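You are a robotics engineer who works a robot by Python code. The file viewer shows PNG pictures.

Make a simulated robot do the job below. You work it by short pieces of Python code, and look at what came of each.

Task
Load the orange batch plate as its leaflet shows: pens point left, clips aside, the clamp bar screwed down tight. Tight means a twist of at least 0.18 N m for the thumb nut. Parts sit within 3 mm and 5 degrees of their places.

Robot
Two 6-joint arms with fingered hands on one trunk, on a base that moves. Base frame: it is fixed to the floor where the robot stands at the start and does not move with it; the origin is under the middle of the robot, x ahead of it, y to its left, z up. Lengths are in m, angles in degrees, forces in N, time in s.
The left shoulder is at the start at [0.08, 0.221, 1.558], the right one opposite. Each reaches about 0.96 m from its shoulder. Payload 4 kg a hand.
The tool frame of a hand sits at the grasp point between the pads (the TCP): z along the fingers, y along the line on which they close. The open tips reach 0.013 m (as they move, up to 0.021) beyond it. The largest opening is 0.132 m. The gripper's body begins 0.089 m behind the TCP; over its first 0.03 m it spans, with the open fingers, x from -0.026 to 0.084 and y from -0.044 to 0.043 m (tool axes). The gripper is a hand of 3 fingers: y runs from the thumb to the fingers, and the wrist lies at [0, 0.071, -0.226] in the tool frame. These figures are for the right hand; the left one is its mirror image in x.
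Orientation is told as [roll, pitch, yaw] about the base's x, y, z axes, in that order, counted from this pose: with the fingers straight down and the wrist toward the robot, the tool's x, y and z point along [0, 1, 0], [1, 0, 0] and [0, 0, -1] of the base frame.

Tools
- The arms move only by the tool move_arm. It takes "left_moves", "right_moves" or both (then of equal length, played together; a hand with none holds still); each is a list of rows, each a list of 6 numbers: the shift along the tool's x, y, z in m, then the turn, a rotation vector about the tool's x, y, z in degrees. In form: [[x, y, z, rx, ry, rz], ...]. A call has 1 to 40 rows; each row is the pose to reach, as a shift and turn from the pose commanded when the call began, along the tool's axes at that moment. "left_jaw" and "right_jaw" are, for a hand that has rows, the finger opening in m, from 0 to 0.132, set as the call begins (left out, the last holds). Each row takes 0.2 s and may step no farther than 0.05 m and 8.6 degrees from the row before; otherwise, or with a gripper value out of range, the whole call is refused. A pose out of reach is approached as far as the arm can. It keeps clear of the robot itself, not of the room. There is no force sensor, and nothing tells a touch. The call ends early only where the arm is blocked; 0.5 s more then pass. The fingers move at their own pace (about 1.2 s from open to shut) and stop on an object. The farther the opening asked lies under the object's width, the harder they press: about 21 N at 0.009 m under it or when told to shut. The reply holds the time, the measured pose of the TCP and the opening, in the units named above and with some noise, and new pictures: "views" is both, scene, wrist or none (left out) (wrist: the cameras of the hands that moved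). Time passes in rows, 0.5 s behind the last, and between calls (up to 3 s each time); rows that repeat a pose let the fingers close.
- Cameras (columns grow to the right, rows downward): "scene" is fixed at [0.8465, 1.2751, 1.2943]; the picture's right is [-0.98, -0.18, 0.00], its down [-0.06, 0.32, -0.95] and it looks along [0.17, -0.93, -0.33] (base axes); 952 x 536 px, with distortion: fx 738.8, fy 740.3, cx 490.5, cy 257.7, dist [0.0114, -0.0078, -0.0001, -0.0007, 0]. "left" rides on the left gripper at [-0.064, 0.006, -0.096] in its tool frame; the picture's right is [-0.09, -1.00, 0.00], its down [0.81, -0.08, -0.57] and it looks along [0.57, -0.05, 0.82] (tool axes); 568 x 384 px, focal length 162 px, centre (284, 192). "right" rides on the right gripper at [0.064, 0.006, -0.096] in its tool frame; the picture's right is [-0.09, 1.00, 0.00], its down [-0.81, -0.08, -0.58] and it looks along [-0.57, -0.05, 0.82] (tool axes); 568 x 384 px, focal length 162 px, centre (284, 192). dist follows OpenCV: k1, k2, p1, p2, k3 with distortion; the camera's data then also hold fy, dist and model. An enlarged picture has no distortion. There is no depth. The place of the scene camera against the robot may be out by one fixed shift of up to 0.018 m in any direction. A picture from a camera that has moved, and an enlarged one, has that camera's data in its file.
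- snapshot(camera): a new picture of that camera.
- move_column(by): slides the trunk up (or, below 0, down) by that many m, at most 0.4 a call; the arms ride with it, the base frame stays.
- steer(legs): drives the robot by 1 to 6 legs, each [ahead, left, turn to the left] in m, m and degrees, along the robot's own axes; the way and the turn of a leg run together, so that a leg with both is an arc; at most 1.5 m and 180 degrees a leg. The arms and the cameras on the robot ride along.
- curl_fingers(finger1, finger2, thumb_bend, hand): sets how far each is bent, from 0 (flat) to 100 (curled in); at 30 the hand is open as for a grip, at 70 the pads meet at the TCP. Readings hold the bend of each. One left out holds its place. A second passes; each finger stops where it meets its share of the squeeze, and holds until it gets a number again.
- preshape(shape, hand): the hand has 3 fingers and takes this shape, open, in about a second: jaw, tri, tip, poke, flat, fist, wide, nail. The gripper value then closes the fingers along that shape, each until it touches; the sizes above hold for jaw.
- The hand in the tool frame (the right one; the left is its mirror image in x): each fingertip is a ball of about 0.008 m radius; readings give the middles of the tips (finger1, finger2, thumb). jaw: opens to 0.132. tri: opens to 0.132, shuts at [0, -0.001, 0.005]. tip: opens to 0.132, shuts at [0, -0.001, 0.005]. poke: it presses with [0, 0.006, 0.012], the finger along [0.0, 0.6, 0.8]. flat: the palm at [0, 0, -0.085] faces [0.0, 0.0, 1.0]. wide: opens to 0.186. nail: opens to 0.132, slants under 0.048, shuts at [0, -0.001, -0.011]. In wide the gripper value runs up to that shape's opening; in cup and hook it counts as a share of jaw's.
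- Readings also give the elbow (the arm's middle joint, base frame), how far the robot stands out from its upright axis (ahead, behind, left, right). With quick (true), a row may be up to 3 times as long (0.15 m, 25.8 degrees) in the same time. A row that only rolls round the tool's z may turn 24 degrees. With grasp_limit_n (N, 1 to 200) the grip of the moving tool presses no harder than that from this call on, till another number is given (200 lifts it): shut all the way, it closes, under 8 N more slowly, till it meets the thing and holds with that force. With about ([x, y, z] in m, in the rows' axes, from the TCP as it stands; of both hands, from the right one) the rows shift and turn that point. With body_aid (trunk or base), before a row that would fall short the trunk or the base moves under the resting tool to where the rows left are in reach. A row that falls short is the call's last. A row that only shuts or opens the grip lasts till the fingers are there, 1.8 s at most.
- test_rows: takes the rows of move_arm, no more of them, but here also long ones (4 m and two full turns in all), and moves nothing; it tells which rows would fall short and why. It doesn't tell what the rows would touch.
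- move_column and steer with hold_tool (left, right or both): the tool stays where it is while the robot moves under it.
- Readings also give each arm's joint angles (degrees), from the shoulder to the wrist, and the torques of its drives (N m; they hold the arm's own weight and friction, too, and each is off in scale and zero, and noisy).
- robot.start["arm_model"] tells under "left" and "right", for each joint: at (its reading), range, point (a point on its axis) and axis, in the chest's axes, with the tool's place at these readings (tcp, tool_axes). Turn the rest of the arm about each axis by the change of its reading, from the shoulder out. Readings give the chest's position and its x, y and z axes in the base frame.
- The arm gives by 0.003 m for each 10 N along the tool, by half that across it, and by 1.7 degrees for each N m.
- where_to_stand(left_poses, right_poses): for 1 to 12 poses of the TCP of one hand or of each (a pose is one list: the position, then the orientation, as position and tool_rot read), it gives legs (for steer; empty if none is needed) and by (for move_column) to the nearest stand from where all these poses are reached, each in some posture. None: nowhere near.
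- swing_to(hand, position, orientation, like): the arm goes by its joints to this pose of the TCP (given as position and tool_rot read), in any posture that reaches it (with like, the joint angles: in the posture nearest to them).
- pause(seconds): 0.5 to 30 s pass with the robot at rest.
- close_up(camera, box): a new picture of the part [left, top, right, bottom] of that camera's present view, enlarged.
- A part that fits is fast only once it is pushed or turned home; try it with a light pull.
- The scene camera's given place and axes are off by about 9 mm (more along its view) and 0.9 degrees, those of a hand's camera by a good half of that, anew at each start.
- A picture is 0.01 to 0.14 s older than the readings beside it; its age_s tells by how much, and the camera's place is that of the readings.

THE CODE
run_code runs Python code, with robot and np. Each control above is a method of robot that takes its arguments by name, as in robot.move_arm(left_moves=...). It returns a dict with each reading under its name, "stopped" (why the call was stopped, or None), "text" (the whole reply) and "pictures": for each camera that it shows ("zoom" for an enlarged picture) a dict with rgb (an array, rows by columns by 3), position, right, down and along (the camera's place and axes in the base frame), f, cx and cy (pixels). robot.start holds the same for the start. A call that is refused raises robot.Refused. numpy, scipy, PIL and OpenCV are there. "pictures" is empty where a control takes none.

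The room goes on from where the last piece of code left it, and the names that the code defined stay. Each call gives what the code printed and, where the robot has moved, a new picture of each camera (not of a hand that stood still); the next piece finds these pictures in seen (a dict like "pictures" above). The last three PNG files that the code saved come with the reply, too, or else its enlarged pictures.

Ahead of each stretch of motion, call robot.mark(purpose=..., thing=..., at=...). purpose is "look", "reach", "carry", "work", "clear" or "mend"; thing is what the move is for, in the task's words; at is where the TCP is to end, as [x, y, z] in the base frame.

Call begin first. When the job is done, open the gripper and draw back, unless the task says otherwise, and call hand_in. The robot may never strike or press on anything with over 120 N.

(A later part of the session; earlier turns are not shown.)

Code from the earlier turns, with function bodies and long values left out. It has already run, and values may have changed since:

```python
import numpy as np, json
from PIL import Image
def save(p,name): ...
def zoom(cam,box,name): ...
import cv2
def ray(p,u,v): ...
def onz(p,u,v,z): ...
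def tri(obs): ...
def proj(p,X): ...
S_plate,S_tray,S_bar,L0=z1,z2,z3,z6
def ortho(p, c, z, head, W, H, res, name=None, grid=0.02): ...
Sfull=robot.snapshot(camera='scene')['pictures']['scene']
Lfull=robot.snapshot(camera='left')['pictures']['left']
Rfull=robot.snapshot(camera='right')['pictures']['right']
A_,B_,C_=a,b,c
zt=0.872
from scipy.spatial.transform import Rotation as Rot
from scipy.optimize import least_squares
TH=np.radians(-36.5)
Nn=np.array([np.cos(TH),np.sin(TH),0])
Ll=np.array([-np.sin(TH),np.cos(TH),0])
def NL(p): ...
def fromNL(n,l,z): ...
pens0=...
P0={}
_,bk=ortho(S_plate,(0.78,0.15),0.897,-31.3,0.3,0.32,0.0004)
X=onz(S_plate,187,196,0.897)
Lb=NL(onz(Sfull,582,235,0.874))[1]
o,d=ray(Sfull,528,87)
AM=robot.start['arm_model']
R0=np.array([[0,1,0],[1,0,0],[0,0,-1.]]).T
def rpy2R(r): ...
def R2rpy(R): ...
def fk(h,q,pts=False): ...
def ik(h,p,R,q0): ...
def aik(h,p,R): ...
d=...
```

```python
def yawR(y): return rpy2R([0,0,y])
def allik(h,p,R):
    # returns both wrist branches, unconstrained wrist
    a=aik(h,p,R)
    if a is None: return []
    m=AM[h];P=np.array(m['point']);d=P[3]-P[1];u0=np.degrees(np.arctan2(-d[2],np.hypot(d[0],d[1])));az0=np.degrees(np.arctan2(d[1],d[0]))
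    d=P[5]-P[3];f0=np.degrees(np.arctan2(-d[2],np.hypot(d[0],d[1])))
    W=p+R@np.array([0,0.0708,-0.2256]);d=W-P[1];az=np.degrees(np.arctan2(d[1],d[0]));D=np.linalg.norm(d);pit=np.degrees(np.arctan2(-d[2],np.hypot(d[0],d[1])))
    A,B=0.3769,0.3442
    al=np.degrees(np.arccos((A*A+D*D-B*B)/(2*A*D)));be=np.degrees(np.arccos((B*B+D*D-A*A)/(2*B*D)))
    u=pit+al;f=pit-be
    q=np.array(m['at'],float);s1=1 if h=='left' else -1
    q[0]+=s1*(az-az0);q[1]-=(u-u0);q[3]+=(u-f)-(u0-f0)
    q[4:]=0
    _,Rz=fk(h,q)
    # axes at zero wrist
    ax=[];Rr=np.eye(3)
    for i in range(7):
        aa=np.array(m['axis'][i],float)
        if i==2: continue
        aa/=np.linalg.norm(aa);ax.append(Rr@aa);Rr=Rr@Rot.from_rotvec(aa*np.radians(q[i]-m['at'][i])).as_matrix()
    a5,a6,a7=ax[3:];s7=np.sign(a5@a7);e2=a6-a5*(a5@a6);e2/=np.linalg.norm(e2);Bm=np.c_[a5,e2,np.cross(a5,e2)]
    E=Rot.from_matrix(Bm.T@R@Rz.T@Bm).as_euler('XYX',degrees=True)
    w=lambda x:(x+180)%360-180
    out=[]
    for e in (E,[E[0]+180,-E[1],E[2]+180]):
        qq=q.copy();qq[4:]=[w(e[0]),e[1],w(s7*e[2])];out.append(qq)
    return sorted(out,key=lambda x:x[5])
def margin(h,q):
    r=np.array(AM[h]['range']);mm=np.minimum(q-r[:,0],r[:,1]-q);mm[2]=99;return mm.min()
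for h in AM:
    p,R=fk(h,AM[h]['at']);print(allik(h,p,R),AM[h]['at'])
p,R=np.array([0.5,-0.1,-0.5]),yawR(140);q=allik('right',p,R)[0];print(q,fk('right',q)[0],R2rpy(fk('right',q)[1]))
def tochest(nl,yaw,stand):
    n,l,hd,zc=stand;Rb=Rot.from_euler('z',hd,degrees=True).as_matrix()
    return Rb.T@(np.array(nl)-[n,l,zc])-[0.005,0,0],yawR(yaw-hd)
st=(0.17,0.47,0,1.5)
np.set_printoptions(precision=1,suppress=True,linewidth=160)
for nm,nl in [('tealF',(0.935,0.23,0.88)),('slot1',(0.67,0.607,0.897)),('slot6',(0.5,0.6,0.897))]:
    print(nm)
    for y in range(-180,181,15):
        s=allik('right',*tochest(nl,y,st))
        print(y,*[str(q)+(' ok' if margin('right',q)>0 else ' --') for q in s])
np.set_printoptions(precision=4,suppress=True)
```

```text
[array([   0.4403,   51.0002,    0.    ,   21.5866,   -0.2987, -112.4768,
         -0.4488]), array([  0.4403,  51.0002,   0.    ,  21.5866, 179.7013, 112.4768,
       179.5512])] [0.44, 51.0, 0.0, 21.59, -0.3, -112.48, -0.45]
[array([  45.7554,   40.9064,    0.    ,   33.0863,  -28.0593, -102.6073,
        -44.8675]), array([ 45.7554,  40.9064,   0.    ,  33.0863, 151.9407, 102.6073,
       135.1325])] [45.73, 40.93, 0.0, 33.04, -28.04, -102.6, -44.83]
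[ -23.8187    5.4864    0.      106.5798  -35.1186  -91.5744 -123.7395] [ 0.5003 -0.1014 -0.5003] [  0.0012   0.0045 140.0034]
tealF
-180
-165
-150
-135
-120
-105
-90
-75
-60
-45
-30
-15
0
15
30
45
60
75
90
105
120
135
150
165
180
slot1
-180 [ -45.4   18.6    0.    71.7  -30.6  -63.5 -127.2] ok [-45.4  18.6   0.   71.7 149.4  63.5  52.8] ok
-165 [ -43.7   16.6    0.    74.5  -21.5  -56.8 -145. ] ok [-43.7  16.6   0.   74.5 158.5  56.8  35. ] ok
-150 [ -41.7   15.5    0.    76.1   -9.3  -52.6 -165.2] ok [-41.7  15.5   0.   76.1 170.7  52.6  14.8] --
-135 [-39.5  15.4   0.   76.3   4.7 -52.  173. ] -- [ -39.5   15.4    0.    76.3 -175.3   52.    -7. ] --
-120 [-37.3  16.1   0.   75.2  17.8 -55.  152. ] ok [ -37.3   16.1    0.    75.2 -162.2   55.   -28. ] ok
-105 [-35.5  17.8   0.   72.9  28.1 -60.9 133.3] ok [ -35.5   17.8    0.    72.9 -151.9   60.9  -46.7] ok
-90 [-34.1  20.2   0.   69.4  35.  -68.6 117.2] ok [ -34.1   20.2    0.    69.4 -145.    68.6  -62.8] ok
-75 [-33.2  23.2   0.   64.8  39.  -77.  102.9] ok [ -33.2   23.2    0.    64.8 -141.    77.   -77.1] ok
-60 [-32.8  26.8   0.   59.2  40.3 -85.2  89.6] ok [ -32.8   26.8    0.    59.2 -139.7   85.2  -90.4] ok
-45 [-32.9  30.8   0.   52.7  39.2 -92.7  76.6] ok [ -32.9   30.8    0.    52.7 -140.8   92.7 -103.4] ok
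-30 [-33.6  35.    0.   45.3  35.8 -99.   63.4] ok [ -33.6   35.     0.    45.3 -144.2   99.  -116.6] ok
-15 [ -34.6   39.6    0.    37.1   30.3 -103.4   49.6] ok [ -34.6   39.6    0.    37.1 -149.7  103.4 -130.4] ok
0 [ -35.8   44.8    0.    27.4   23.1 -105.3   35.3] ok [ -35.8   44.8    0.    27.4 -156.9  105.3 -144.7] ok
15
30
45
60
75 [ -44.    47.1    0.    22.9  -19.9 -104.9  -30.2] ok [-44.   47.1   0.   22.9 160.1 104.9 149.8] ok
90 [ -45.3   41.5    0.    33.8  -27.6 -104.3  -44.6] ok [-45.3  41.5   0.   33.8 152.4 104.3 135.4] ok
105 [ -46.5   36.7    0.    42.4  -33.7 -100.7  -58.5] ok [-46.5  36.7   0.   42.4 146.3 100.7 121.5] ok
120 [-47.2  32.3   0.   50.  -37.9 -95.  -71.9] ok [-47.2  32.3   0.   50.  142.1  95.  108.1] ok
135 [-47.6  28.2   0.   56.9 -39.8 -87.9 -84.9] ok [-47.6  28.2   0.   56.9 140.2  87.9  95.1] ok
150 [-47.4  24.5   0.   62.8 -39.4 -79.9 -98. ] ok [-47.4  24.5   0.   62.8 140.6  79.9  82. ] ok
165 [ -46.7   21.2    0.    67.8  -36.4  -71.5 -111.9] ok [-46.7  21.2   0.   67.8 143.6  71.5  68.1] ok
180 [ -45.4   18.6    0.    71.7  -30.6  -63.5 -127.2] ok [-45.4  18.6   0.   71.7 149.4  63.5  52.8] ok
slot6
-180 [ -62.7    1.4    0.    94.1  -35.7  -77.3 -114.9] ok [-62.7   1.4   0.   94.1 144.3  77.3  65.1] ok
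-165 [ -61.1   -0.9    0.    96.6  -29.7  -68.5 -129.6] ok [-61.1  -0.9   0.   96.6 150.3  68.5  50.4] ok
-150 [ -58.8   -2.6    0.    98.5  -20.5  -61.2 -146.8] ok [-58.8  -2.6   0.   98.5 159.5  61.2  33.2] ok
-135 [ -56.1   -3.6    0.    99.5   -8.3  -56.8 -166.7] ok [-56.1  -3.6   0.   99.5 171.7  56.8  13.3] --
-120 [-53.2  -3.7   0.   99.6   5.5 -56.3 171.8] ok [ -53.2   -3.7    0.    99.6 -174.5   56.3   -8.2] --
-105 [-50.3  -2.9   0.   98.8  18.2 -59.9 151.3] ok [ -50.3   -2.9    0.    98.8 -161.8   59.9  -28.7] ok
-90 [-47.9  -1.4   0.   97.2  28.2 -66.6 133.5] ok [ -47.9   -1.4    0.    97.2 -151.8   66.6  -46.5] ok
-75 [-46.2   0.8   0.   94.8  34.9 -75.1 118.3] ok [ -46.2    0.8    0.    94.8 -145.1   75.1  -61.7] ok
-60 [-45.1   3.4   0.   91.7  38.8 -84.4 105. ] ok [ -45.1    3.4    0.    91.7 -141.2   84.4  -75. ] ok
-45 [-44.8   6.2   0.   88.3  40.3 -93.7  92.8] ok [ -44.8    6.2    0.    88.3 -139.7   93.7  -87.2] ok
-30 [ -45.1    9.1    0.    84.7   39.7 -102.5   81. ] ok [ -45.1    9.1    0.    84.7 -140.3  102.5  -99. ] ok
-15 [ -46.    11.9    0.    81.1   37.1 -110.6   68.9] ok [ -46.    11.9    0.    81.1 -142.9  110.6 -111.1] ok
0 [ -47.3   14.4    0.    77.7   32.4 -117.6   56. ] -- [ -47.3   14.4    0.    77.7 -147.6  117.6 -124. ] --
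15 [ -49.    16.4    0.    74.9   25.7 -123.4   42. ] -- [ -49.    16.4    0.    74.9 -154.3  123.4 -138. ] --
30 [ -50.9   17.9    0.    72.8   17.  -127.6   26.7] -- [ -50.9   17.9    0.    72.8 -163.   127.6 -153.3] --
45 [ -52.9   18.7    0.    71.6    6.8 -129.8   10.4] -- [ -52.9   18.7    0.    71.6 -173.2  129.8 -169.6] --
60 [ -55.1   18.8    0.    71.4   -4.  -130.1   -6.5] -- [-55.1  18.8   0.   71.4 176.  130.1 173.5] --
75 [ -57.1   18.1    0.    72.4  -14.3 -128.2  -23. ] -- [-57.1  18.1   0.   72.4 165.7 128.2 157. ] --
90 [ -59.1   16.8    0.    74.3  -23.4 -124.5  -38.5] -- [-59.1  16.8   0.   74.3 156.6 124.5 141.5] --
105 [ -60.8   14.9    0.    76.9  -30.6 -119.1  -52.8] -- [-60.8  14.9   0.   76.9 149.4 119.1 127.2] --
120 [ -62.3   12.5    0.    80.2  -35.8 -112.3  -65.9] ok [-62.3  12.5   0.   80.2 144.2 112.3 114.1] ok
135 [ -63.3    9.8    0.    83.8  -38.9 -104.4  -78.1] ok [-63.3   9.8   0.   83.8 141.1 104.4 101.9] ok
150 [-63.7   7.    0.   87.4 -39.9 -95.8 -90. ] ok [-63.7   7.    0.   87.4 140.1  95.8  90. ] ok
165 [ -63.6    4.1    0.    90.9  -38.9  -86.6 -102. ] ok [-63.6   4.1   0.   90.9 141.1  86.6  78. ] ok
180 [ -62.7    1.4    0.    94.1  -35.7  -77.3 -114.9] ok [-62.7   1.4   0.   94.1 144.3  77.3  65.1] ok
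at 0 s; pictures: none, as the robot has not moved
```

```python
import time
st0=robot.start
def tips(r,h):
    R=rpy2R(r[h+'_tool_rot']);return [np.array(r[h+'_position'])+R@np.array(t) for t in r[h+'_fingertips']]
def draw(p,pts,name,rad=None):
    im=p['rgb'].copy()
    for X in pts:
        u=proj(p,X);rr=3 if rad is None else p['f']*rad/((np.array(X)-p['position'])@p['along'])
        cv2.circle(im,(int(u[0]*16),int(u[1]*16)),int(rr*16),(255,255,0),1,cv2.LINE_AA,4)
    Image.fromarray(im).save(name)
F1=zoom('scene',[695,165,855,255],'t.png');draw(F1,tips(st0,'left'),'a.png',0.008)
F2=zoom('scene',[770,85,930,175],'t.png');draw(F2,tips(st0,'right'),'b.png',0.008)
draw(Lfull,tips(st0,'left'),'c.png',0.008)
print([proj(F1,x) for x in tips(st0,'left')],[proj(F2,x) for x in tips(st0,'right')],[proj(Lfull,x) for x in tips(st0,'left')])
import os;os.remove('t.png')
```

```text
[array([ 98.5135, 410.3316]), array([106.7835, 438.224 ]), array([761.4594, 449.6797])] [array([-14.4003, 418.9224]), array([-23.792 , 408.5168]), array([361.0706, 423.3191])] [array([174.9569, 159.5818]), array([183.4296, 190.416 ]), array([381.0757, 192.3345])]
at 0 s; pictures: a.png, b.png, c.png
```

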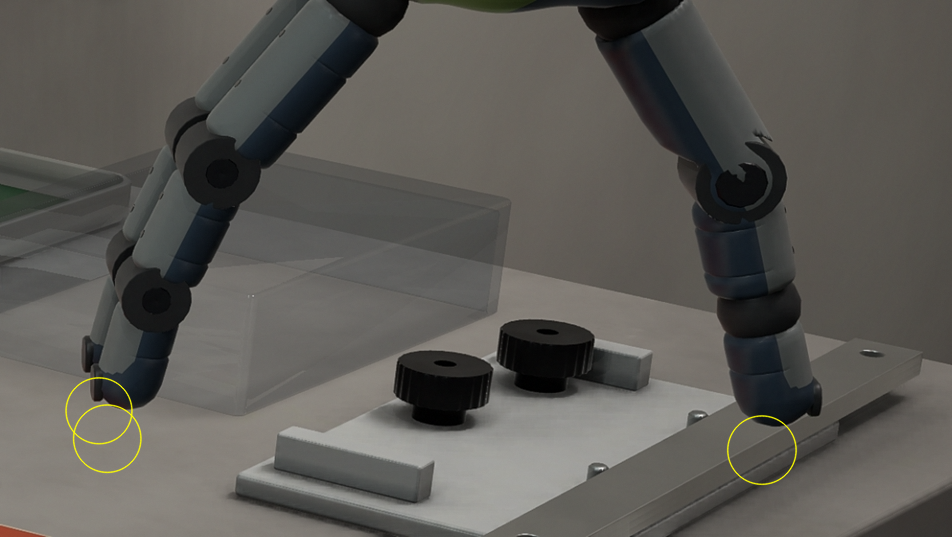

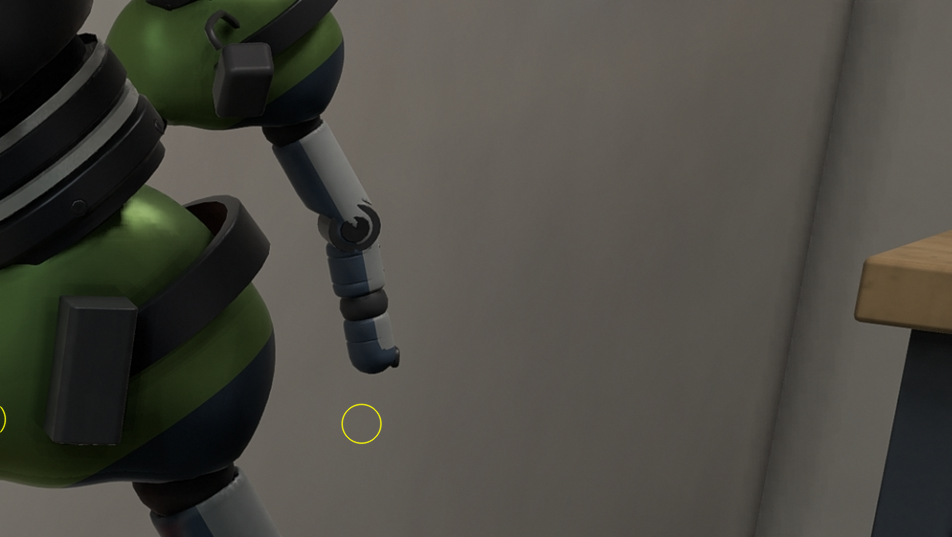

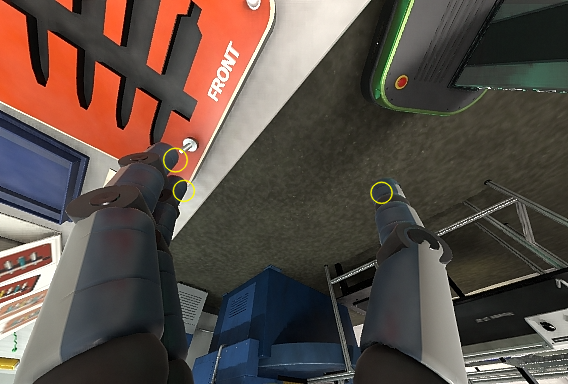

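```python
LT=zoom('left',[130,110,420,306],'a.png');draw(LT,tips(st0,'left'),'a.png',0.008)
LA=zoom('left',[0,0,145,98],'b.png');LB=zoom('left',[135,0,280,98],'c.png')
```

```text
at 0 s; pictures: a.png, b.png, c.png
```

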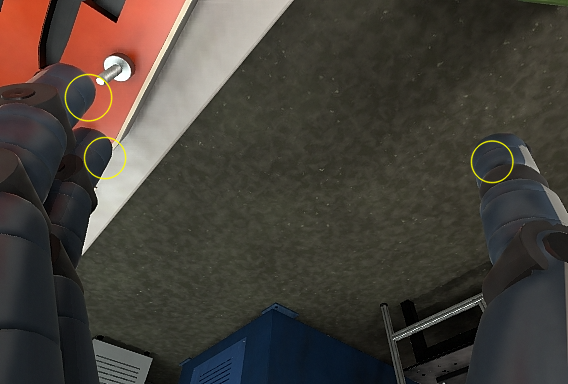

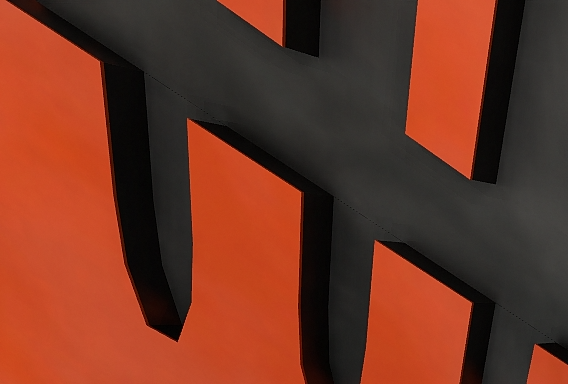

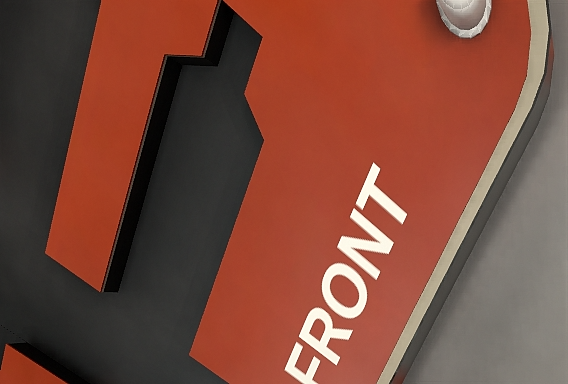

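```python
LC=zoom('left',[95,75,240,173],'a.png')
SA=zoom('scene',[600,235,760,325],'b.png');SB=zoom('scene',[515,215,675,305],'c.png')
```

```text
at 0 s; pictures: a.png, b.png, c.png
```

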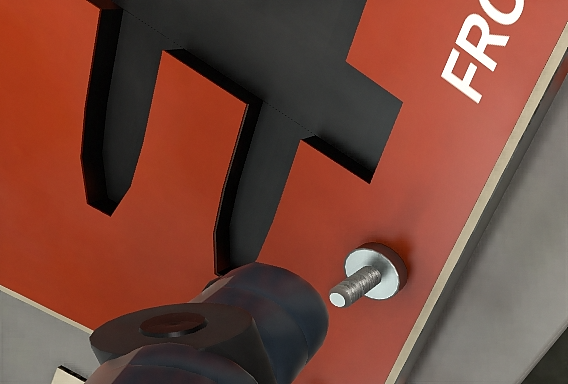

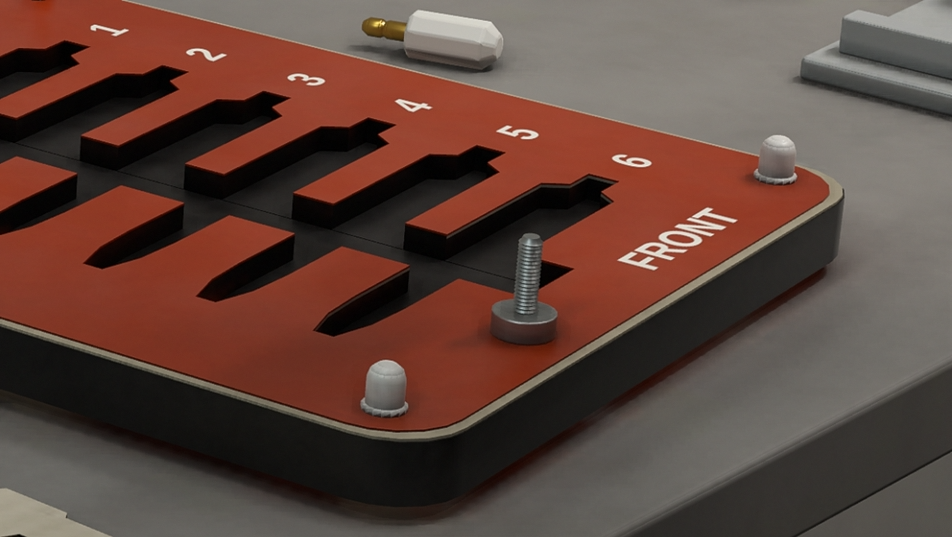

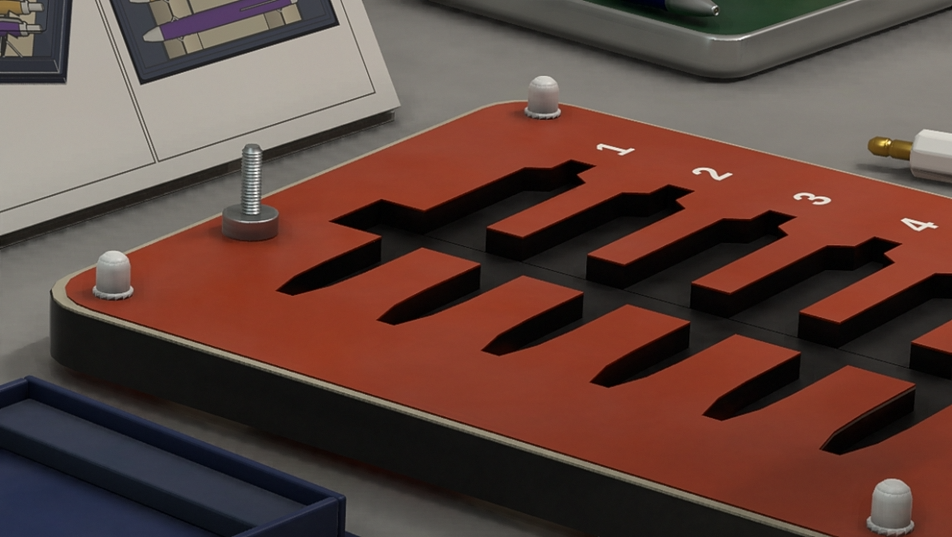

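```python
def corr(p,e):
    # e: shift (right,down,along) and rotvec (deg) in camera axes
    Rc=np.c_[p['right'],p['down'],p['along']];U,_,Vt=np.linalg.svd(Rc);Rc=U@Vt
    Rn=Rc@Rot.from_rotvec(np.radians(e[3:])).as_matrix()
    q=dict(p);q['position']=np.array(p['position'])+Rc@e[:3];q['right'],q['down'],q['along']=Rn.T
    return q
# plate params: x,y,z,head,pitch,cw,wl,wr,chl,studu,studv,studh
def ppt(P,key):
    x,y,z,hd,pit,cw,wl,wr,chl,su,sv,sh=P;t=key[0];hh=0
    if t in 'LR':
        k=key[1];s=1 if key[2]=='b' else -1;u=(3.5-k)*pit+s*(wl if t=='L' else wr);v=cw if t=='L' else -cw
    elif t=='C': u=chl*(1 if key[1]=='b' else -1);v=cw*(1 if key[2]=='l' else -1)
    elif t=='S': u=su*(1 if key[1]=='b' else -1);v=sv;hh=sh
    a=np.radians(hd);return np.array([x+u*np.cos(a)-v*np.sin(a),y+u*np.sin(a)+v*np.cos(a),z+hh])
oS=[(SA,('R',5,'f'),406,225),(SA,('R',6,'b'),447,236),(SA,('R',4,'f'),294,194),(SA,('R',5,'b'),332,204),(SA,('R',3,'f'),185,164),(SA,('R',4,'b'),222,174),(SA,('R',2,'f'),80,136),(SA,('R',3,'b'),116,146),
(SA,('L',5,'f'),342,247),(SA,('L',6,'b'),409,266),(SA,('L',4,'f'),229,215),(SA,('L',5,'b'),294,234),(SA,('L',3,'f'),121,185),(SA,('L',4,'b'),183,203),(SA,('C','f','r'),573,269),(SA,('S','f'),531,236),
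(SB,('R',1,'f'),487,229),(SB,('R',2,'b'),523,238),(SB,('R',2,'f'),587,255),(SB,('R',3,'b'),625,265),(SB,('L',1,'f'),421,248),(SB,('L',2,'b'),480,264),(SB,('L',2,'f'),523,275),(SB,('L',3,'b'),583,292),(SB,('C','b','r'),381,199),(SB,('C','b','l'),330,221),(SB,('S','b'),252,146)]
oL=[(LA,('L',3,'b'),103,63),(LA,('L',3,'f'),188,118),(LA,('L',4,'b'),302,192),(LA,('L',4,'f'),375,239),(LA,('L',5,'b'),472,302),(LA,('L',5,'f'),535,343),(LA,('R',4,'f'),405,133),(LA,('R',5,'b'),472,179),(LA,('R',4,'b'),283,46),
(LB,('R',5,'f'),45,253),(LB,('R',6,'b'),101,291),(LB,('R',6,'f'),190,353),(LC,('L',5,'f'),163,51),(LC,('L',6,'b'),248,104),(LC,('L',6,'f'),301,139),(LC,('C','f','l'),370,183),(LC,('C','f','r'),403,103),(LC,('R',6,'f'),346,62),(LC,('S','f'),338,299)]
tl=tips(st0,'left');tr=tips(st0,'right')
oTS=[(F1,tl[1],134,374),(F1,tl[2],767,392),(F2,tr[2],367,354)]
oTL=[(LT,tl[0],72,88),(LT,tl[1],91,150),(LT,tl[2],495,157)]
def res(x):
    eS,eL,P=x[:6],x[6:12],x[12:];r=[]
    for p,k,u,v in oS: r+=list((proj(corr(p,eS),ppt(P,k))-(u,v))/1.0)
    for p,k,u,v in oL: r+=list((proj(corr(p,eL),ppt(P,k))-(u,v))/1.0)
    for p,X,u,v in oTS: r+=list((proj(corr(p,eS),X)-(u,v))/8)
    for p,X,u,v in oTL: r+=list((proj(corr(p,eL),X)-(u,v))/5)
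    r+=list(eS/[.012,.012,.018,.7,.7,.7])+list(eL/[.003,.003,.006,.4,.4,.4])
    return np.array(r)
x0=np.r_[np.zeros(12),0.83,0.135,0.897,-32,0.033,0.0125,0.0065,0.01,0.108,0.118,0.03,0.025]
s=least_squares(res,x0,x_scale=np.r_[[.01]*3,[1]*3,[.01]*3,[1]*3,.01,.01,.01,1,[.01]*8])
eS,eL,PL=s.x[:6],s.x[6:12],s.x[12:];print(eS,eL,PL,sep='\n');print(np.round(s.fun,1))
print(np.sqrt(np.diag(np.linalg.inv(s.jac.T@s.jac))))
```

```text
[-0.0112 -0.0037 -0.0218 -0.8973 -0.0385  0.1985]
[ 0.0014  0.0017  0.0066  0.0537 -0.0063  0.0783]
[  0.8359   0.1456   0.8823 -32.1921   0.0342   0.013    0.007    0.0109   0.1115   0.1228   0.0351   0.026 ]
[-1.1 -1.2 -0.5 -0.9 -1.2 -0.5  1.   0.4 -0.2  0.2  1.5  0.7  0.6  0.   2.   0.1 -1.  -0.3  0.3 -0.4 -0.3  0.5  0.5 -0.2 -0.5  0.5  0.9  0.1  0.6  0.5 -0.2
  0.3 -0.8 -1.2 -0.7 -0.4 -0.3  0.  -0.9  0.1  0.7 -0.4  0.6 -0.  -0.7  0.5  0.4  0.5  0.9  0.5 -2.   0.6  0.3 -0.4 -1.  -1.1  0.4 -0.   0.6  0.1  0.6  0.6
  0.8  0.7  0.4  0.3  1.1  0.6 -1.7  0.1 -0.1  0.4  0.7 -0.2 -0.7  0.5 -0.5  1.6  0.3 -1.4 -1.  -0.   0.2  0.1 -0.4  0.6 -0.  -1.9  0.2 -1.1  0.2  0.2 -0.6
  1.   0.5 -0.1  0.4  0.9 -0.4  0.1 -0.3  0.7  0.7 -0.  -0.9 -0.3 -1.2 -1.3 -0.1  0.3  0.5  0.6  1.1  0.1 -0.   0.2]
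[0.0044 0.0033 0.011  0.1277 0.1778 0.1324 0.0009 0.0011 0.0013 0.2826 0.2295 0.2054 0.002  0.0015 0.0017 0.2169 0.0004 0.0001 0.0001 0.0001 0.0012 0.0013
 0.0004 0.0004]
at 0 s; pictures: none, as the robot has not moved
```

```python
cS=lambda p:corr(p,eS);cL=lambda p:corr(p,eL)
for z in (0.85,0.855,0.86,0.865):
    e1=onz(cS(A_),780,51,z);e2=onz(cS(A_),0,461,z);l1=onz(cL(B_),174,0,z);l2=onz(cL(B_),0,208,z)
    d=(e2-e1)/np.linalg.norm(e2-e1);n=np.array([d[1],-d[0],0]);d2=(l2-l1)/np.linalg.norm(l2-l1)
    print(z,'hd',np.degrees(np.arctan2(n[1],n[0])),np.degrees(np.arctan2(-d2[0],d2[1])),'n',e1@n,l1@n,l2@n, NL(e1))
ZT=0.858
for zz in (0.866,0.87):
  print(zz)
  for k,(t,b) in pens0.items():
    T=onz(cS(S_tray),*t,zz);B=onz(cS(S_tray),*b,zz);d=T-B
    P0[k]=(T,B);print(k,NL(T),NL(B),'len %.3f hd %.0f'%(np.linalg.norm(d),np.degrees(np.arctan2(d@Ll,d@Nn))),'mid NL',NL((T+B)/2))
for z in (0.87,0.875,0.88):
    a,b=onz(cS(S_bar),411,390,z),onz(cS(S_bar),753,204,z);print(z,NL(a),NL(b),np.linalg.norm(a-b))
for n,q,z in [('nut1',(325,214),0.882),('nut2',(428,183),0.882)]: print(n,NL(onz(cS(S_bar),*q,z)))
print('studs',NL(ppt(PL,('S','f'))),NL(ppt(PL,('S','b'))),'centre',NL(PL[:3]))
for q in [(582,235),(432,282),(456,354),(126,515)]: print('leaflet bottom',NL(onz(cS(Sfull),*q,ZT)))
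Lb=NL(onz(cS(Sfull),582,235,ZT))[1];o,d=ray(cS(Sfull),528,87);print('leaflet top',NL(o+d*(Lb-o@Ll)/(d@Ll)))
print('wall by scene',[NL(onz(cS(A_),*q,0)) for q in [(480,360),(600,280),(775,170),(362,460)]])
print('tray rim',[NL(onz(cS(S_tray),*q,ZT+0.016)) for q in [(445,133),(60,233),(935,237),(455,398)]])
print('table far edge',[NL(onz(cS(Sfull),*q,ZT)) for q in [(0,352),(45,340),(880,232),(800,205)]])
print('box bottom',[NL(onz(cS(F1),*q,ZT)) for q in [(243,415),(497,313)]],NL(onz(cS(S_tray),732,397,ZT)))
for q1,q2 in [((243,415),(252,295))]:
    X=onz(cS(F1),*q1,ZT);print('box h',[ (h,proj(cS(F1),X+[0,0,h])) for h in (0.035,0.04,0.045)])
# front leg: rays against N planes
for q in [(683,128),(730,100),(622,530),(660,530)]:
    o,d=ray(cS(A_),*q);print(q,[NL(o+d*(n-o@Nn)/(d@Nn)) for n in (0.44,0.48)])
```

```text
0.85 hd -36.93942461864749 -38.12124640164341 n 0.41040602946175314 0.3965718908833055 0.39900878633478937 [0.4106 0.0299 0.85  ]
0.855 hd -36.93942461864749 -38.121246401643454 n 0.404834252277254 0.39702448945055335 0.39940767179652686 [0.4052 0.0467 0.855 ]
0.86 hd -36.939424618647486 -38.12124640164344 n 0.3992624750927548 0.39747708801780124 0.3998065572582643 [0.3998 0.0634 0.86  ]
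0.865 hd -36.93942461864749 -38.12124640164343 n 0.3936906979082556 0.39792968658504907 0.40020544272000164 [0.3943 0.0801 0.865 ]
0.866
whiteA [0.7776 0.3379 0.866 ] [0.9243 0.3238 0.866 ] len 0.147 hd 175 mid NL [0.8509 0.3309 0.866 ]
whiteB [0.9224 0.2937 0.866 ] [0.7805 0.286  0.866 ] len 0.142 hd 3 mid NL [0.8515 0.2898 0.866 ]
yellow [0.8853 0.2303 0.866 ] [0.7492 0.1975 0.866 ] len 0.140 hd 14 mid NL [0.8172 0.2139 0.866 ]
tealN [0.7507 0.1664 0.866 ] [0.8944 0.1586 0.866 ] len 0.144 hd 177 mid NL [0.8225 0.1625 0.866 ]
whiteC [0.7786 0.1253 0.866 ] [0.9271 0.1271 0.866 ] len 0.148 hd -179 mid NL [0.8528 0.1262 0.866 ]
tealF [0.941  0.3293 0.866 ] [0.9481 0.181  0.866 ] len 0.148 hd 93 mid NL [0.9445 0.2551 0.866 ]
0.87
whiteA [0.7697 0.3489 0.87  ] [0.9151 0.335  0.87  ] len 0.146 hd 175 mid NL [0.8424 0.342  0.87  ]
whiteB [0.9132 0.3052 0.87  ] [0.7726 0.2975 0.87  ] len 0.141 hd 3 mid NL [0.8429 0.3013 0.87  ]
yellow [0.8764 0.2424 0.87  ] [0.7416 0.2099 0.87  ] len 0.139 hd 14 mid NL [0.809  0.2261 0.87  ]
tealN [0.7431 0.179  0.87  ] [0.8855 0.1713 0.87  ] len 0.143 hd 177 mid NL [0.8143 0.1752 0.87  ]
whiteC [0.7707 0.1383 0.87  ] [0.9178 0.14   0.87  ] len 0.147 hd -179 mid NL [0.8443 0.1392 0.87  ]
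tealF [0.9316 0.3404 0.87  ] [0.9387 0.1935 0.87  ] len 0.147 hd 93 mid NL [0.9351 0.2669 0.87  ]
0.87 [0.451  0.3538 0.87  ] [0.4596 0.0996 0.87  ] 0.2542734901847126
0.875 [0.4448 0.3675 0.875 ] [0.4533 0.1163 0.875 ] 0.2513498779427622
0.88 [0.4387 0.3813 0.88  ] [0.4471 0.133  0.88  ] 0.2484262657008116
nut1 [0.5337 0.2484 0.882 ]
nut2 [0.527  0.1927 0.882 ]
studs [0.4602 0.6401 0.9083] [0.7052 0.6585 0.9083] centre [0.5854 0.6143 0.8823]
leaflet bottom [0.7903 0.4911 0.858 ]
leaflet bottom [0.7994 0.8562 0.858 ]
leaflet bottom [0.5798 0.9926 0.858 ]
leaflet bottom [0.5464 1.4146 0.858 ]
leaflet top [0.9414 0.4911 1.126 ]
wall by scene [array([ 0.9651, -0.3051,  0.    ]), array([ 0.9605, -0.783 ,  0.    ]), array([ 0.933, -1.704,  0.   ]), array([0.9314, 0.1176, 0.    ])]
tray rim [array([0.9639, 0.0893, 0.874 ]), array([0.9687, 0.3226, 0.874 ]), array([0.7382, 0.0908, 0.874 ]), array([0.739 , 0.3876, 0.874 ])]
table far edge [array([0.9978, 1.4239, 0.858 ]), array([0.9967, 1.3714, 0.858 ]), array([0.4014, 0.0573, 0.858 ]), array([ 0.5971, -0.0167,  0.858 ])]
box bottom [array([0.5862, 0.2747, 0.858 ]), array([0.5842, 0.1069, 0.858 ])] [0.7046 0.2749 0.858 ]
box h [(0.035, array([254.8915, 311.6882])), (0.04, array([256.6066, 296.7877])), (0.045, array([258.3259, 281.8514]))]
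(683, 128) [array([0.44  , 0.2151, 0.7894]), array([0.48  , 0.1133, 0.7501])]
(730, 100) [array([0.44  , 0.0842, 0.7911]), array([ 0.48  , -0.0276,  0.7519])]
(622, 530) [array([0.44  , 0.2056, 0.2034]), array([0.48  , 0.1031, 0.1195])]
(660, 530) [array([0.44  , 0.0693, 0.1244]), array([ 0.48  , -0.0436,  0.0344])]
at 0 s; pictures: none, as the robot has not moved
```

```python
a=cS(A_);b=cL(B_)
for z in (0.2,0.25,0.28,0.3,0.33):
    print(z,'LED',onz(a,882,506,z)[:2],'estop',onz(b,234,164,z)[:2],'rimS',[onz(a,*q,z)[:2] for q in [(826,536),(812,492),(840,467),(900,466),(950,474)]],'rimL',[onz(b,*q,z)[:2] for q in [(250,10),(197,170),(215,219),(300,229),(400,186)]])
print('ladder',[NL(onz(cL(Lfull),*q,0)) for q in [(328,268),(487,183),(470,205),(270,265)]])
print('right cam leg',[NL(onz(Rfull,*q,0)) for q in [(366,42)]],[NL(onz(Rfull,*q,0.2)) for q in [(350,0),(378,25)]])
G1=zoom('scene',[760,330,952,536],'a.png');G2=zoom('right',[300,0,520,110],'b.png');G3=zoom('scene',[570,360,810,536],'c.png')
```

```text
0.2 LED [ 0.1108 -0.2155] estop [0.1226 0.1334] rimS [array([ 0.2078, -0.1369]), array([ 0.1966, -0.2302]), array([ 0.1383, -0.2969]), array([ 0.0515, -0.3148]), array([-0.0121, -0.3078])] rimL [array([ 0.211 , -0.0921]), array([0.2001, 0.1518]), array([0.1127, 0.2438]), array([-0.1074,  0.246 ]), array([-0.2815,  0.1385])]
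0.25 LED [ 0.1445 -0.1471] estop [0.1525 0.1353] rimS [array([ 0.237, -0.072]), array([ 0.2264, -0.1611]), array([ 0.1707, -0.2248]), array([ 0.0878, -0.2419]), array([ 0.0271, -0.2352])] rimL [array([ 0.2358, -0.0774]), array([0.2256, 0.1526]), array([0.1431, 0.2394]), array([-0.0644,  0.2414]), array([-0.2286,  0.1401])]
0.28 LED [ 0.1646 -0.106 ] estop [0.1704 0.1364] rimS [array([ 0.2546, -0.0331]), array([ 0.2442, -0.1196]), array([ 0.1901, -0.1816]), array([ 0.1096, -0.1982]), array([ 0.0506, -0.1916])] rimL [array([ 0.2507, -0.0686]), array([0.2409, 0.1531]), array([0.1614, 0.2367]), array([-0.0386,  0.2387]), array([-0.1968,  0.141 ])]
0.3 LED [ 0.1781 -0.0787] estop [0.1823 0.1371] rimS [array([ 0.2663, -0.0072]), array([ 0.2561, -0.092 ]), array([ 0.203 , -0.1527]), array([ 0.1242, -0.169 ]), array([ 0.0663, -0.1626])] rimL [array([ 0.2607, -0.0627]), array([0.2511, 0.1535]), array([0.1736, 0.235 ]), array([-0.0214,  0.2369]), array([-0.1757,  0.1417])]
0.33 LED [ 0.1983 -0.0376] estop [0.2003 0.1383] rimS [array([0.2838, 0.0318]), array([ 0.274 , -0.0506]), array([ 0.2225, -0.1095]), array([ 0.1459, -0.1252]), array([ 0.0898, -0.1191])] rimL [array([ 0.2756, -0.0539]), array([0.2664, 0.1539]), array([0.1919, 0.2323]), array([0.0044, 0.2341]), array([-0.1439,  0.1426])]
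ladder [array([-1.231 ,  1.5666,  0.    ]), array([-1.2128, -0.0382,  0.    ]), array([-1.3717,  0.1188,  0.    ]), array([-0.6657,  1.982 ,  0.    ])]
right cam leg [array([0.9534, 0.1094, 0.    ])] [array([0.7741, 0.0947, 0.2   ]), array([0.9057, 0.1029, 0.2   ])]
at 0 s; pictures: a.png, b.png, c.png
```

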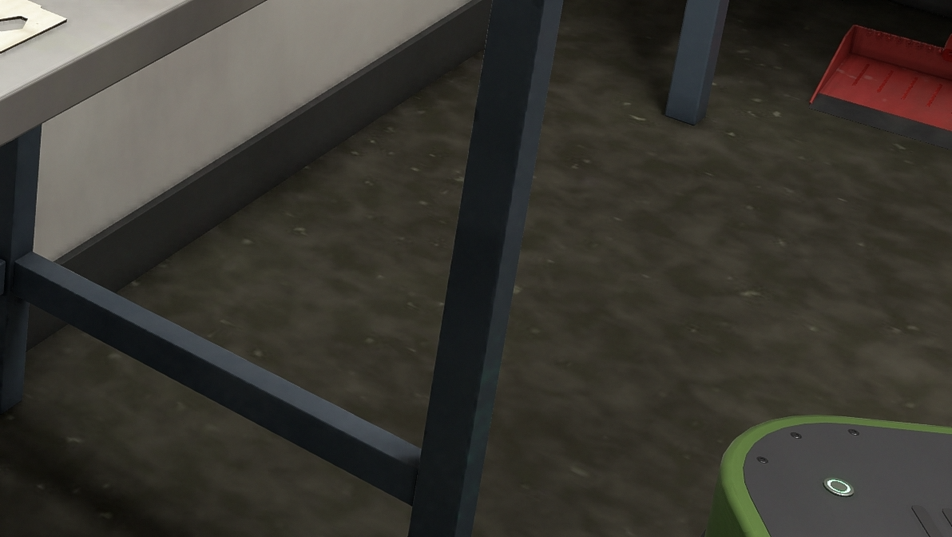

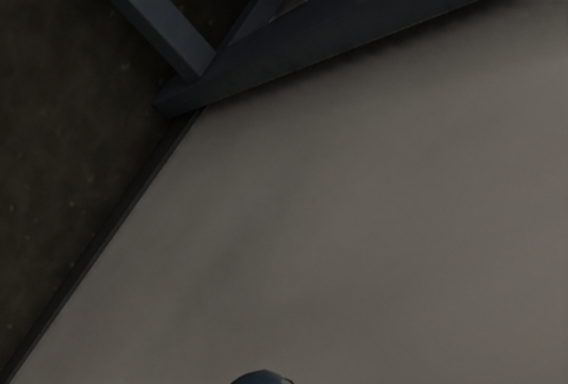

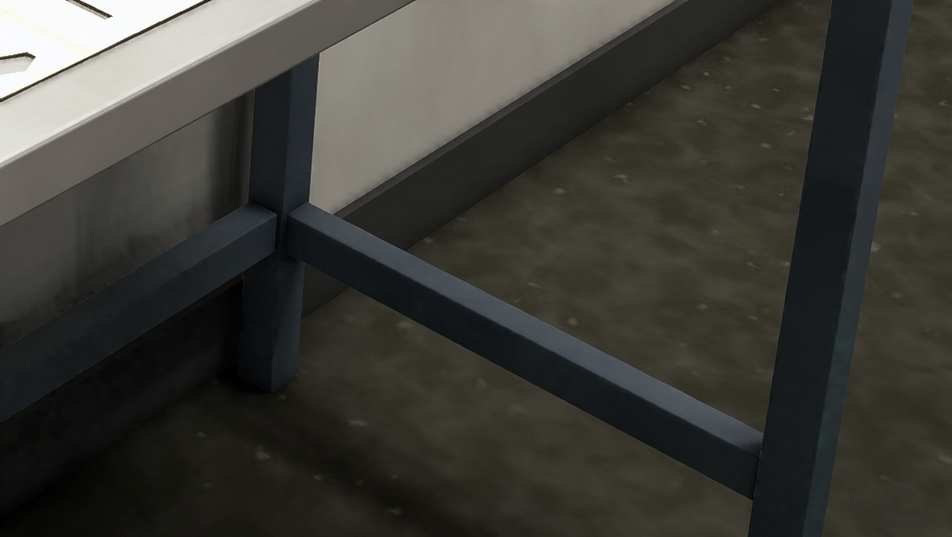

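```python
rs=[robot.snapshot(camera='left') for i in range(6)]
print(rs[0].keys());print(rs[0]['text'])
for r in rs: print(r['pictures']['left']['position'],r['pictures']['left']['along'],r.get('left_position'),r.get('left_tool_rot'))
np.set_printoptions(precision=1,suppress=True,linewidth=170)
def show(h,nm,nl,yaw,st,tilt=(0,0)):
    p,R=tochest(nl,yaw,st);R=R@Rot.from_rotvec([tilt[0],tilt[1],0],degrees=True).as_matrix()
    s=allik(h,p,R)
    print(nm,nl,yaw,(str(s[0])+' m=%.1f'%margin(h,s[0])) if s else 'FAR')
for st in [(0.30,0.43,0,1.57),(0.26,0.43,0,1.55)]:
    print(st)
    for nm,nl,y in [('tealF',(0.935,0.27,0.868),183),('tealF',(0.935,0.27,0.868),179),('tealF hov',(0.92,0.27,0.95),179),('whiteB',(0.85,0.30,0.868),93),('whiteA',(0.84,0.34,0.868),85),('yellow',(0.81,0.226,0.868),104),('tealN',(0.81,0.175,0.868),87),('whiteC',(0.84,0.14,0.868),91),('whiteChov',(0.8,0.14,0.96),91),
      ('s1',(0.67,0.62,0.884),184),('s3hov',(0.6,0.615,0.95),184),('s4',(0.568,0.613,0.884),4),('s4hov',(0.568,0.613,0.95),4),('s6',(0.5,0.608,0.884),4),('s6hov',(0.5,0.608,0.95),4),('mid',(0.66,0.4,0.96),45),('mid',(0.62,0.5,0.96),25),
      ('studF',(0.46,0.64,0.9),78),('studB',(0.705,0.658,0.9),54)]: show('right',nm,nl,y,st)
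np.set_printoptions(precision=4,suppress=True)
```

```text
dict_keys(['stopped', 'text', 'taken', 'pictures'])
taken
[0.6486 0.161  1.0813] [-0.0542  0.5737 -0.8173] None None
[0.6486 0.161  1.0813] [-0.0542  0.5737 -0.8173] None None
[0.6486 0.161  1.0813] [-0.0542  0.5737 -0.8173] None None
[0.6486 0.161  1.0813] [-0.0542  0.5737 -0.8173] None None
[0.6486 0.161  1.0813] [-0.0542  0.5737 -0.8173] None None
[0.6486 0.161  1.0813] [-0.0542  0.5737 -0.8173] None None
(0.3, 0.43, 0, 1.57)
tealF (0.935, 0.27, 0.868) 183 [  -6.4   21.6    0.    50.    -4.   -31.9 -173.9] m=-1.9
tealF (0.935, 0.27, 0.868) 179 [  -7.    21.8    0.    49.8   -9.5  -32.3 -165.8] m=6.2
tealF hov (0.92, 0.27, 0.95) 179 [  -7.2   14.5    0.    74.7   -6.8  -49.8 -169.2] m=2.8
whiteB (0.85, 0.3, 0.868) 93 [-18.8  22.9   0.   48.  -38.2 -85.2 -66. ] m=29.8
whiteA (0.84, 0.34, 0.868) 85 [-23.1  26.4   0.   42.2 -34.4 -90.3 -55.4] m=24.7
yellow (0.81, 0.226, 0.868) 104 [-11.4   8.8   0.   68.2 -40.8 -78.5 -83.7] m=36.5
tealN (0.81, 0.175, 0.868) 87 [ -4.5  11.3   0.   65.  -39.7 -84.4 -75.6] m=30.6
whiteC (0.84, 0.14, 0.868) 91 [  0.1  15.7   0.   58.9 -41.1 -77.6 -80.9] m=37.4
whiteChov (0.8, 0.14, 0.96) 91 [  0.1   5.5   0.   88.  -40.  -92.1 -93.3] m=22.9
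s1 (0.67, 0.62, 0.884) 184 [ -61.4   14.7    0.    63.   -38.5  -59.9 -108.1] m=45.6
s3hov (0.6, 0.615, 0.95) 184 [ -69.4    6.8    0.    84.8  -36.9  -75.7 -110.3] m=37.6
s4 (0.568, 0.613, 0.884) 4 [ -57.4   19.1    0.    56.7   31.9 -100.6   52.4] m=14.4
s4hov (0.568, 0.613, 0.95) 4 [ -57.4   16.     0.    72.5   33.9 -111.3   59.6] m=3.7
s6 (0.5, 0.608, 0.884) 4 [-64.5  12.    0.   66.8  34.7 -99.3  59.9] m=15.7
s6hov (0.5, 0.608, 0.95) 4 [ -64.5    9.8    0.    81.    36.5 -109.1   67.1] m=5.9
mid (0.66, 0.4, 0.96) 45 [ -35.8    3.8    0.    90.1   -7.9 -133.4  -12.6] m=-18.4
mid (0.62, 0.5, 0.96) 25 [ -46.2    9.     0.    83.7   17.7 -129.4   27.9] m=-14.4
studF (0.46, 0.64, 0.9) 78 [ -79.1   23.1    0.    53.4    1.  -116.5    1.2] m=-1.5
studB (0.705, 0.658, 0.9) 54 FAR
(0.26, 0.43, 0, 1.55)
tealF (0.935, 0.27, 0.868) 183 [  -5.9   29.2    0.    41.3   -3.5  -30.8 -174.7] m=-2.7
tealF (0.935, 0.27, 0.868) 179 [  -6.5   29.4    0.    41.1   -9.1  -31.2 -166.4] m=5.6
tealF hov (0.92, 0.27, 0.95) 179 [  -6.6   21.     0.    68.6   -6.3  -50.2 -170. ] m=2.0
whiteB (0.85, 0.3, 0.868) 93 [-17.4  30.3   0.   39.5 -38.7 -83.5 -66.3] m=31.5
whiteA (0.84, 0.34, 0.868) 85 [-21.4  34.7   0.   31.6 -35.1 -87.5 -55.3] m=27.5
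yellow (0.81, 0.226, 0.868) 104 [-10.4  14.7   0.   63.9 -40.7 -79.  -85.4] m=36.0
tealN (0.81, 0.175, 0.868) 87 [ -4.1  17.4   0.   59.9 -39.7 -84.9 -76.6] m=30.1
whiteC (0.84, 0.14, 0.868) 91 [  0.1  22.3   0.   52.6 -41.  -77.9 -81.1] m=37.1
whiteChov (0.8, 0.14, 0.96) 91 [  0.1  11.8   0.   83.4 -40.  -93.4 -94.3] m=21.6
s1 (0.67, 0.62, 0.884) 184 [ -57.2   17.4    0.    62.7  -36.6  -59.3 -113.5] m=49.8
s3hov (0.6, 0.615, 0.95) 184 [ -64.5    9.1    0.    85.2  -35.2  -75.1 -116.1] m=39.9
s4 (0.568, 0.613, 0.884) 4 [ -53.6   22.3    0.    55.4   30.5 -104.2   50.1] m=10.8
s4hov (0.568, 0.613, 0.95) 4 [ -53.6   19.6    0.    70.7   32.9 -114.9   57.1] m=0.1
s6 (0.5, 0.608, 0.884) 4 [ -60.    14.3    0.    67.1   33.5 -104.    57.7] m=11.0
s6hov (0.5, 0.608, 0.95) 4 [ -60.    12.6    0.    80.6   35.8 -113.7   64.7] m=1.3
mid (0.66, 0.4, 0.96) 45 [ -32.8    8.9    0.    87.2  -10.9 -135.   -17.3] m=-20.0
mid (0.62, 0.5, 0.96) 25 [ -42.7   13.5    0.    81.1   15.5 -132.2   24.2] m=-17.2
studF (0.46, 0.64, 0.9) 78 [ -74.8   23.6    0.    56.1   -2.2 -119.7   -3.7] m=-4.7
studB (0.705, 0.658, 0.9) 54 FAR
at 0 s; pictures: none, as the robot has not moved
```

```python
def leg_to(cur,goal):
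    th=np.radians(goal[2]-cur[2]);d=np.array(goal[:2])-np.array(cur[:2]);a=-(np.radians(cur[2])+th/2)
    v=np.array([[np.cos(a),-np.sin(a)],[np.sin(a),np.cos(a)]])@d/(np.sinc(th/2/np.pi))
    return [float(v[0]),float(v[1]),float(np.degrees(th))]
g=fromNL(0.0,0.435,0)
leg=leg_to([0,0,0],[g[0],g[1],-37.0]);print(leg)
robot.mark(purpose='reach',thing='teal pen',at=[float(x) for x in fromNL(0.426,-0.21,0.942)])
r1=robot.steer(legs=[leg]);print(r1['text'])
print(NL(np.r_[r1['robot x, y, heading'][:2],0]),NL(np.array(r1['left_position'])),NL(np.array(r1['right_position'])))
```

```text
[0.13678682580093499, 0.42098656186999683, -37.0]
time_s: 3.6
left_position: [0.9116, 0.1503, 0.9849]
left_tool_rot: [0.1, 0.1, -37.0]
left_grip_width: 0.1321
left_shape: jaw
left_bend: [30.0, 30.0, 30.0]
left_fingertips: [[-0.0119, 0.0736, 0.0058], [0.0131, 0.0741, 0.0052], [-0.0001, -0.075, 0.0038]]
left_joint angles: [0.4, 51.5, 0.0, 20.4, -0.3, -112.0, -0.4]
left_joint torques: [-0.36, 21.39, -0.59, 8.44, -0.09, -0.4, -0.29]
left_elbow: [0.7166, 0.2955, 1.3589]
right_position: [0.2157, -0.414, 0.9413]
right_tool_rot: [0.3, 0.2, -37.1]
right_grip_width: 0.1319
right_shape: jaw
right_bend: [30.0, 30.0, 30.0]
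right_fingertips: [[0.0112, 0.0743, 0.0049], [-0.0118, 0.0744, 0.0049], [0.0, -0.075, 0.0038]]
right_joint angles: [45.7, 41.1, 0.0, 32.7, -28.0, -102.5, -44.8]
right_joint torques: [-0.41, 20.89, -0.27, 6.85, -0.35, -0.49, -0.09]
right_elbow: [0.232, -0.1395, 1.3013]
trunk travel left (down, up): [-0.811, 0.029]
robot x, y, heading: [0.2644, 0.3569, -37.0]
stands out: [0.769, 0.29, 0.29, 0.702]
chest position: [0.2678, 0.3534, 1.558]
chest axes: [[0.7987, -0.6018, -0.0031], [0.6018, 0.7987, 0.0016], [0.0015, -0.0032, 1.0]]
[0.0002 0.4442 0.    ] [0.6434 0.6631 0.9849] [ 0.4196 -0.2045  0.9413]
at 4 s; pictures: scene, right, left
```

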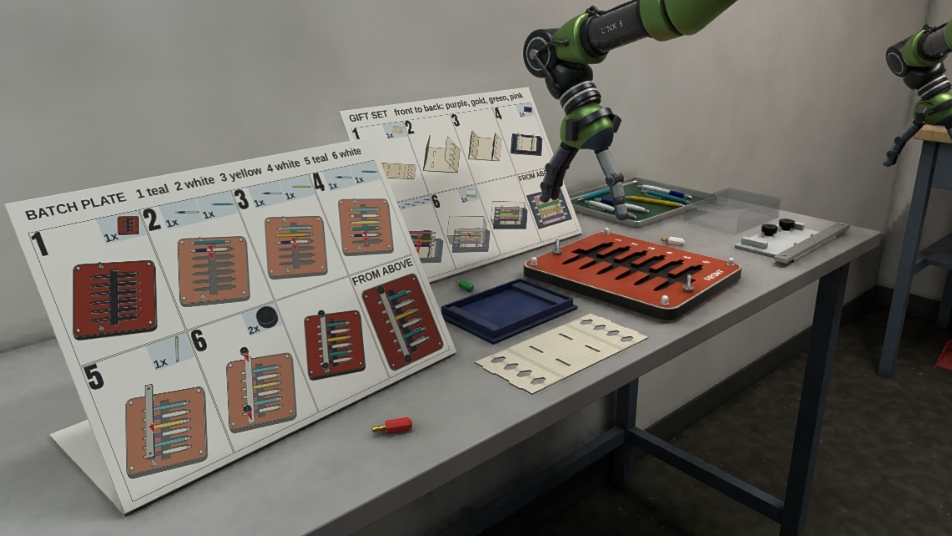

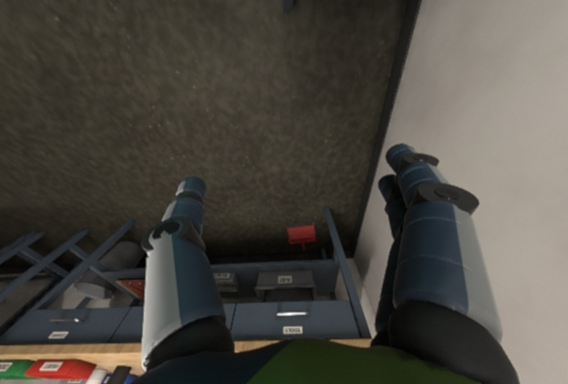

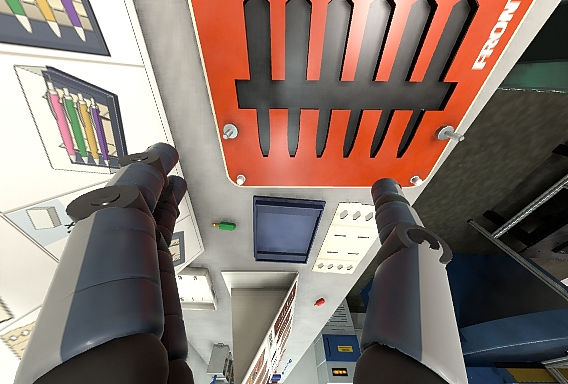

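```python
M1=zoom('left',[215,60,357,156],'a.png');M2=zoom('left',[335,60,477,156],'b.png');M3=zoom('left',[230,0,372,96],'c.png')
M4=robot.close_up(camera='left',box=[350,0,492,96])['pictures']['zoom']
Lfull2=seen['left'];Rfull2=seen['right']
for m in (M1,M2):
    print([ (k,np.round(proj(cL(m),ppt(PL,k)),1)) for k in [('S','b'),('S','f'),('C','b','l'),('C','b','r'),('C','f','l'),('C','f','r')]])
```

```text
[(('S', 'b'), array([ 29.8, 311.6])), (('S', 'f'), array([977.9, 319.1])), (('C', 'b', 'l'), array([ 84.2, 200.1])), (('C', 'b', 'r'), array([67.2, 82.9])), (('C', 'f', 'l'), array([903.2, 207.9])), (('C', 'f', 'r'), array([962.2,  92.9]))]
[(('S', 'b'), array([-450.2,  311.6])), (('S', 'f'), array([497.9, 319.1])), (('C', 'b', 'l'), array([-395.8,  200.1])), (('C', 'b', 'r'), array([-412.8,   82.9])), (('C', 'f', 'l'), array([423.2, 207.9])), (('C', 'f', 'r'), array([482.2,  92.9]))]
at 4 s; pictures: a.png, b.png, c.png
```

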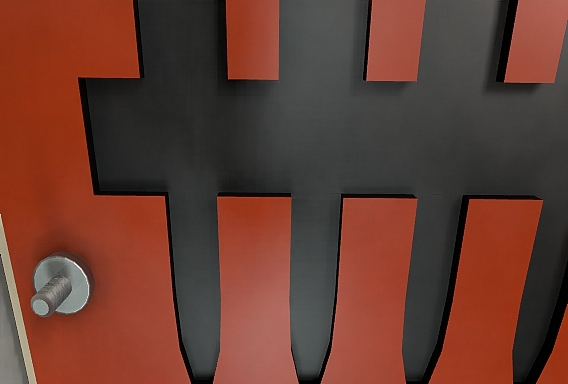

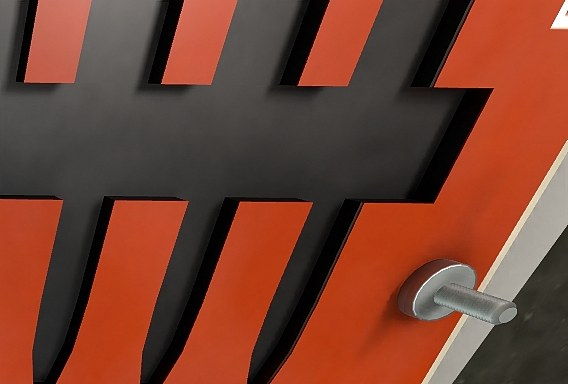

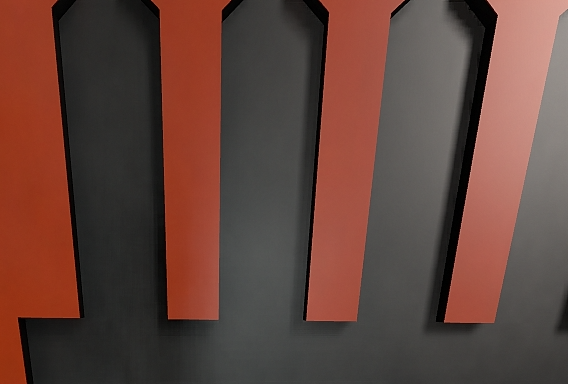

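```python
F3=zoom('scene',[510,150,670,240],'a.png');draw(cS(F3),tips(r1,'left'),'a.png',0.008)
S_bar2=zoom('scene',[715,195,875,285],'b.png')
G4=zoom('right',[230,0,430,135],'c.png')
print([proj(cS(F3),x) for x in tips(r1,'left')])
```

```text
[array([277.0645, 278.006 ]), array([214.7279, 291.622 ]), array([673.9519, 388.4762])]
at 4 s; pictures: a.png, b.png, c.png
```

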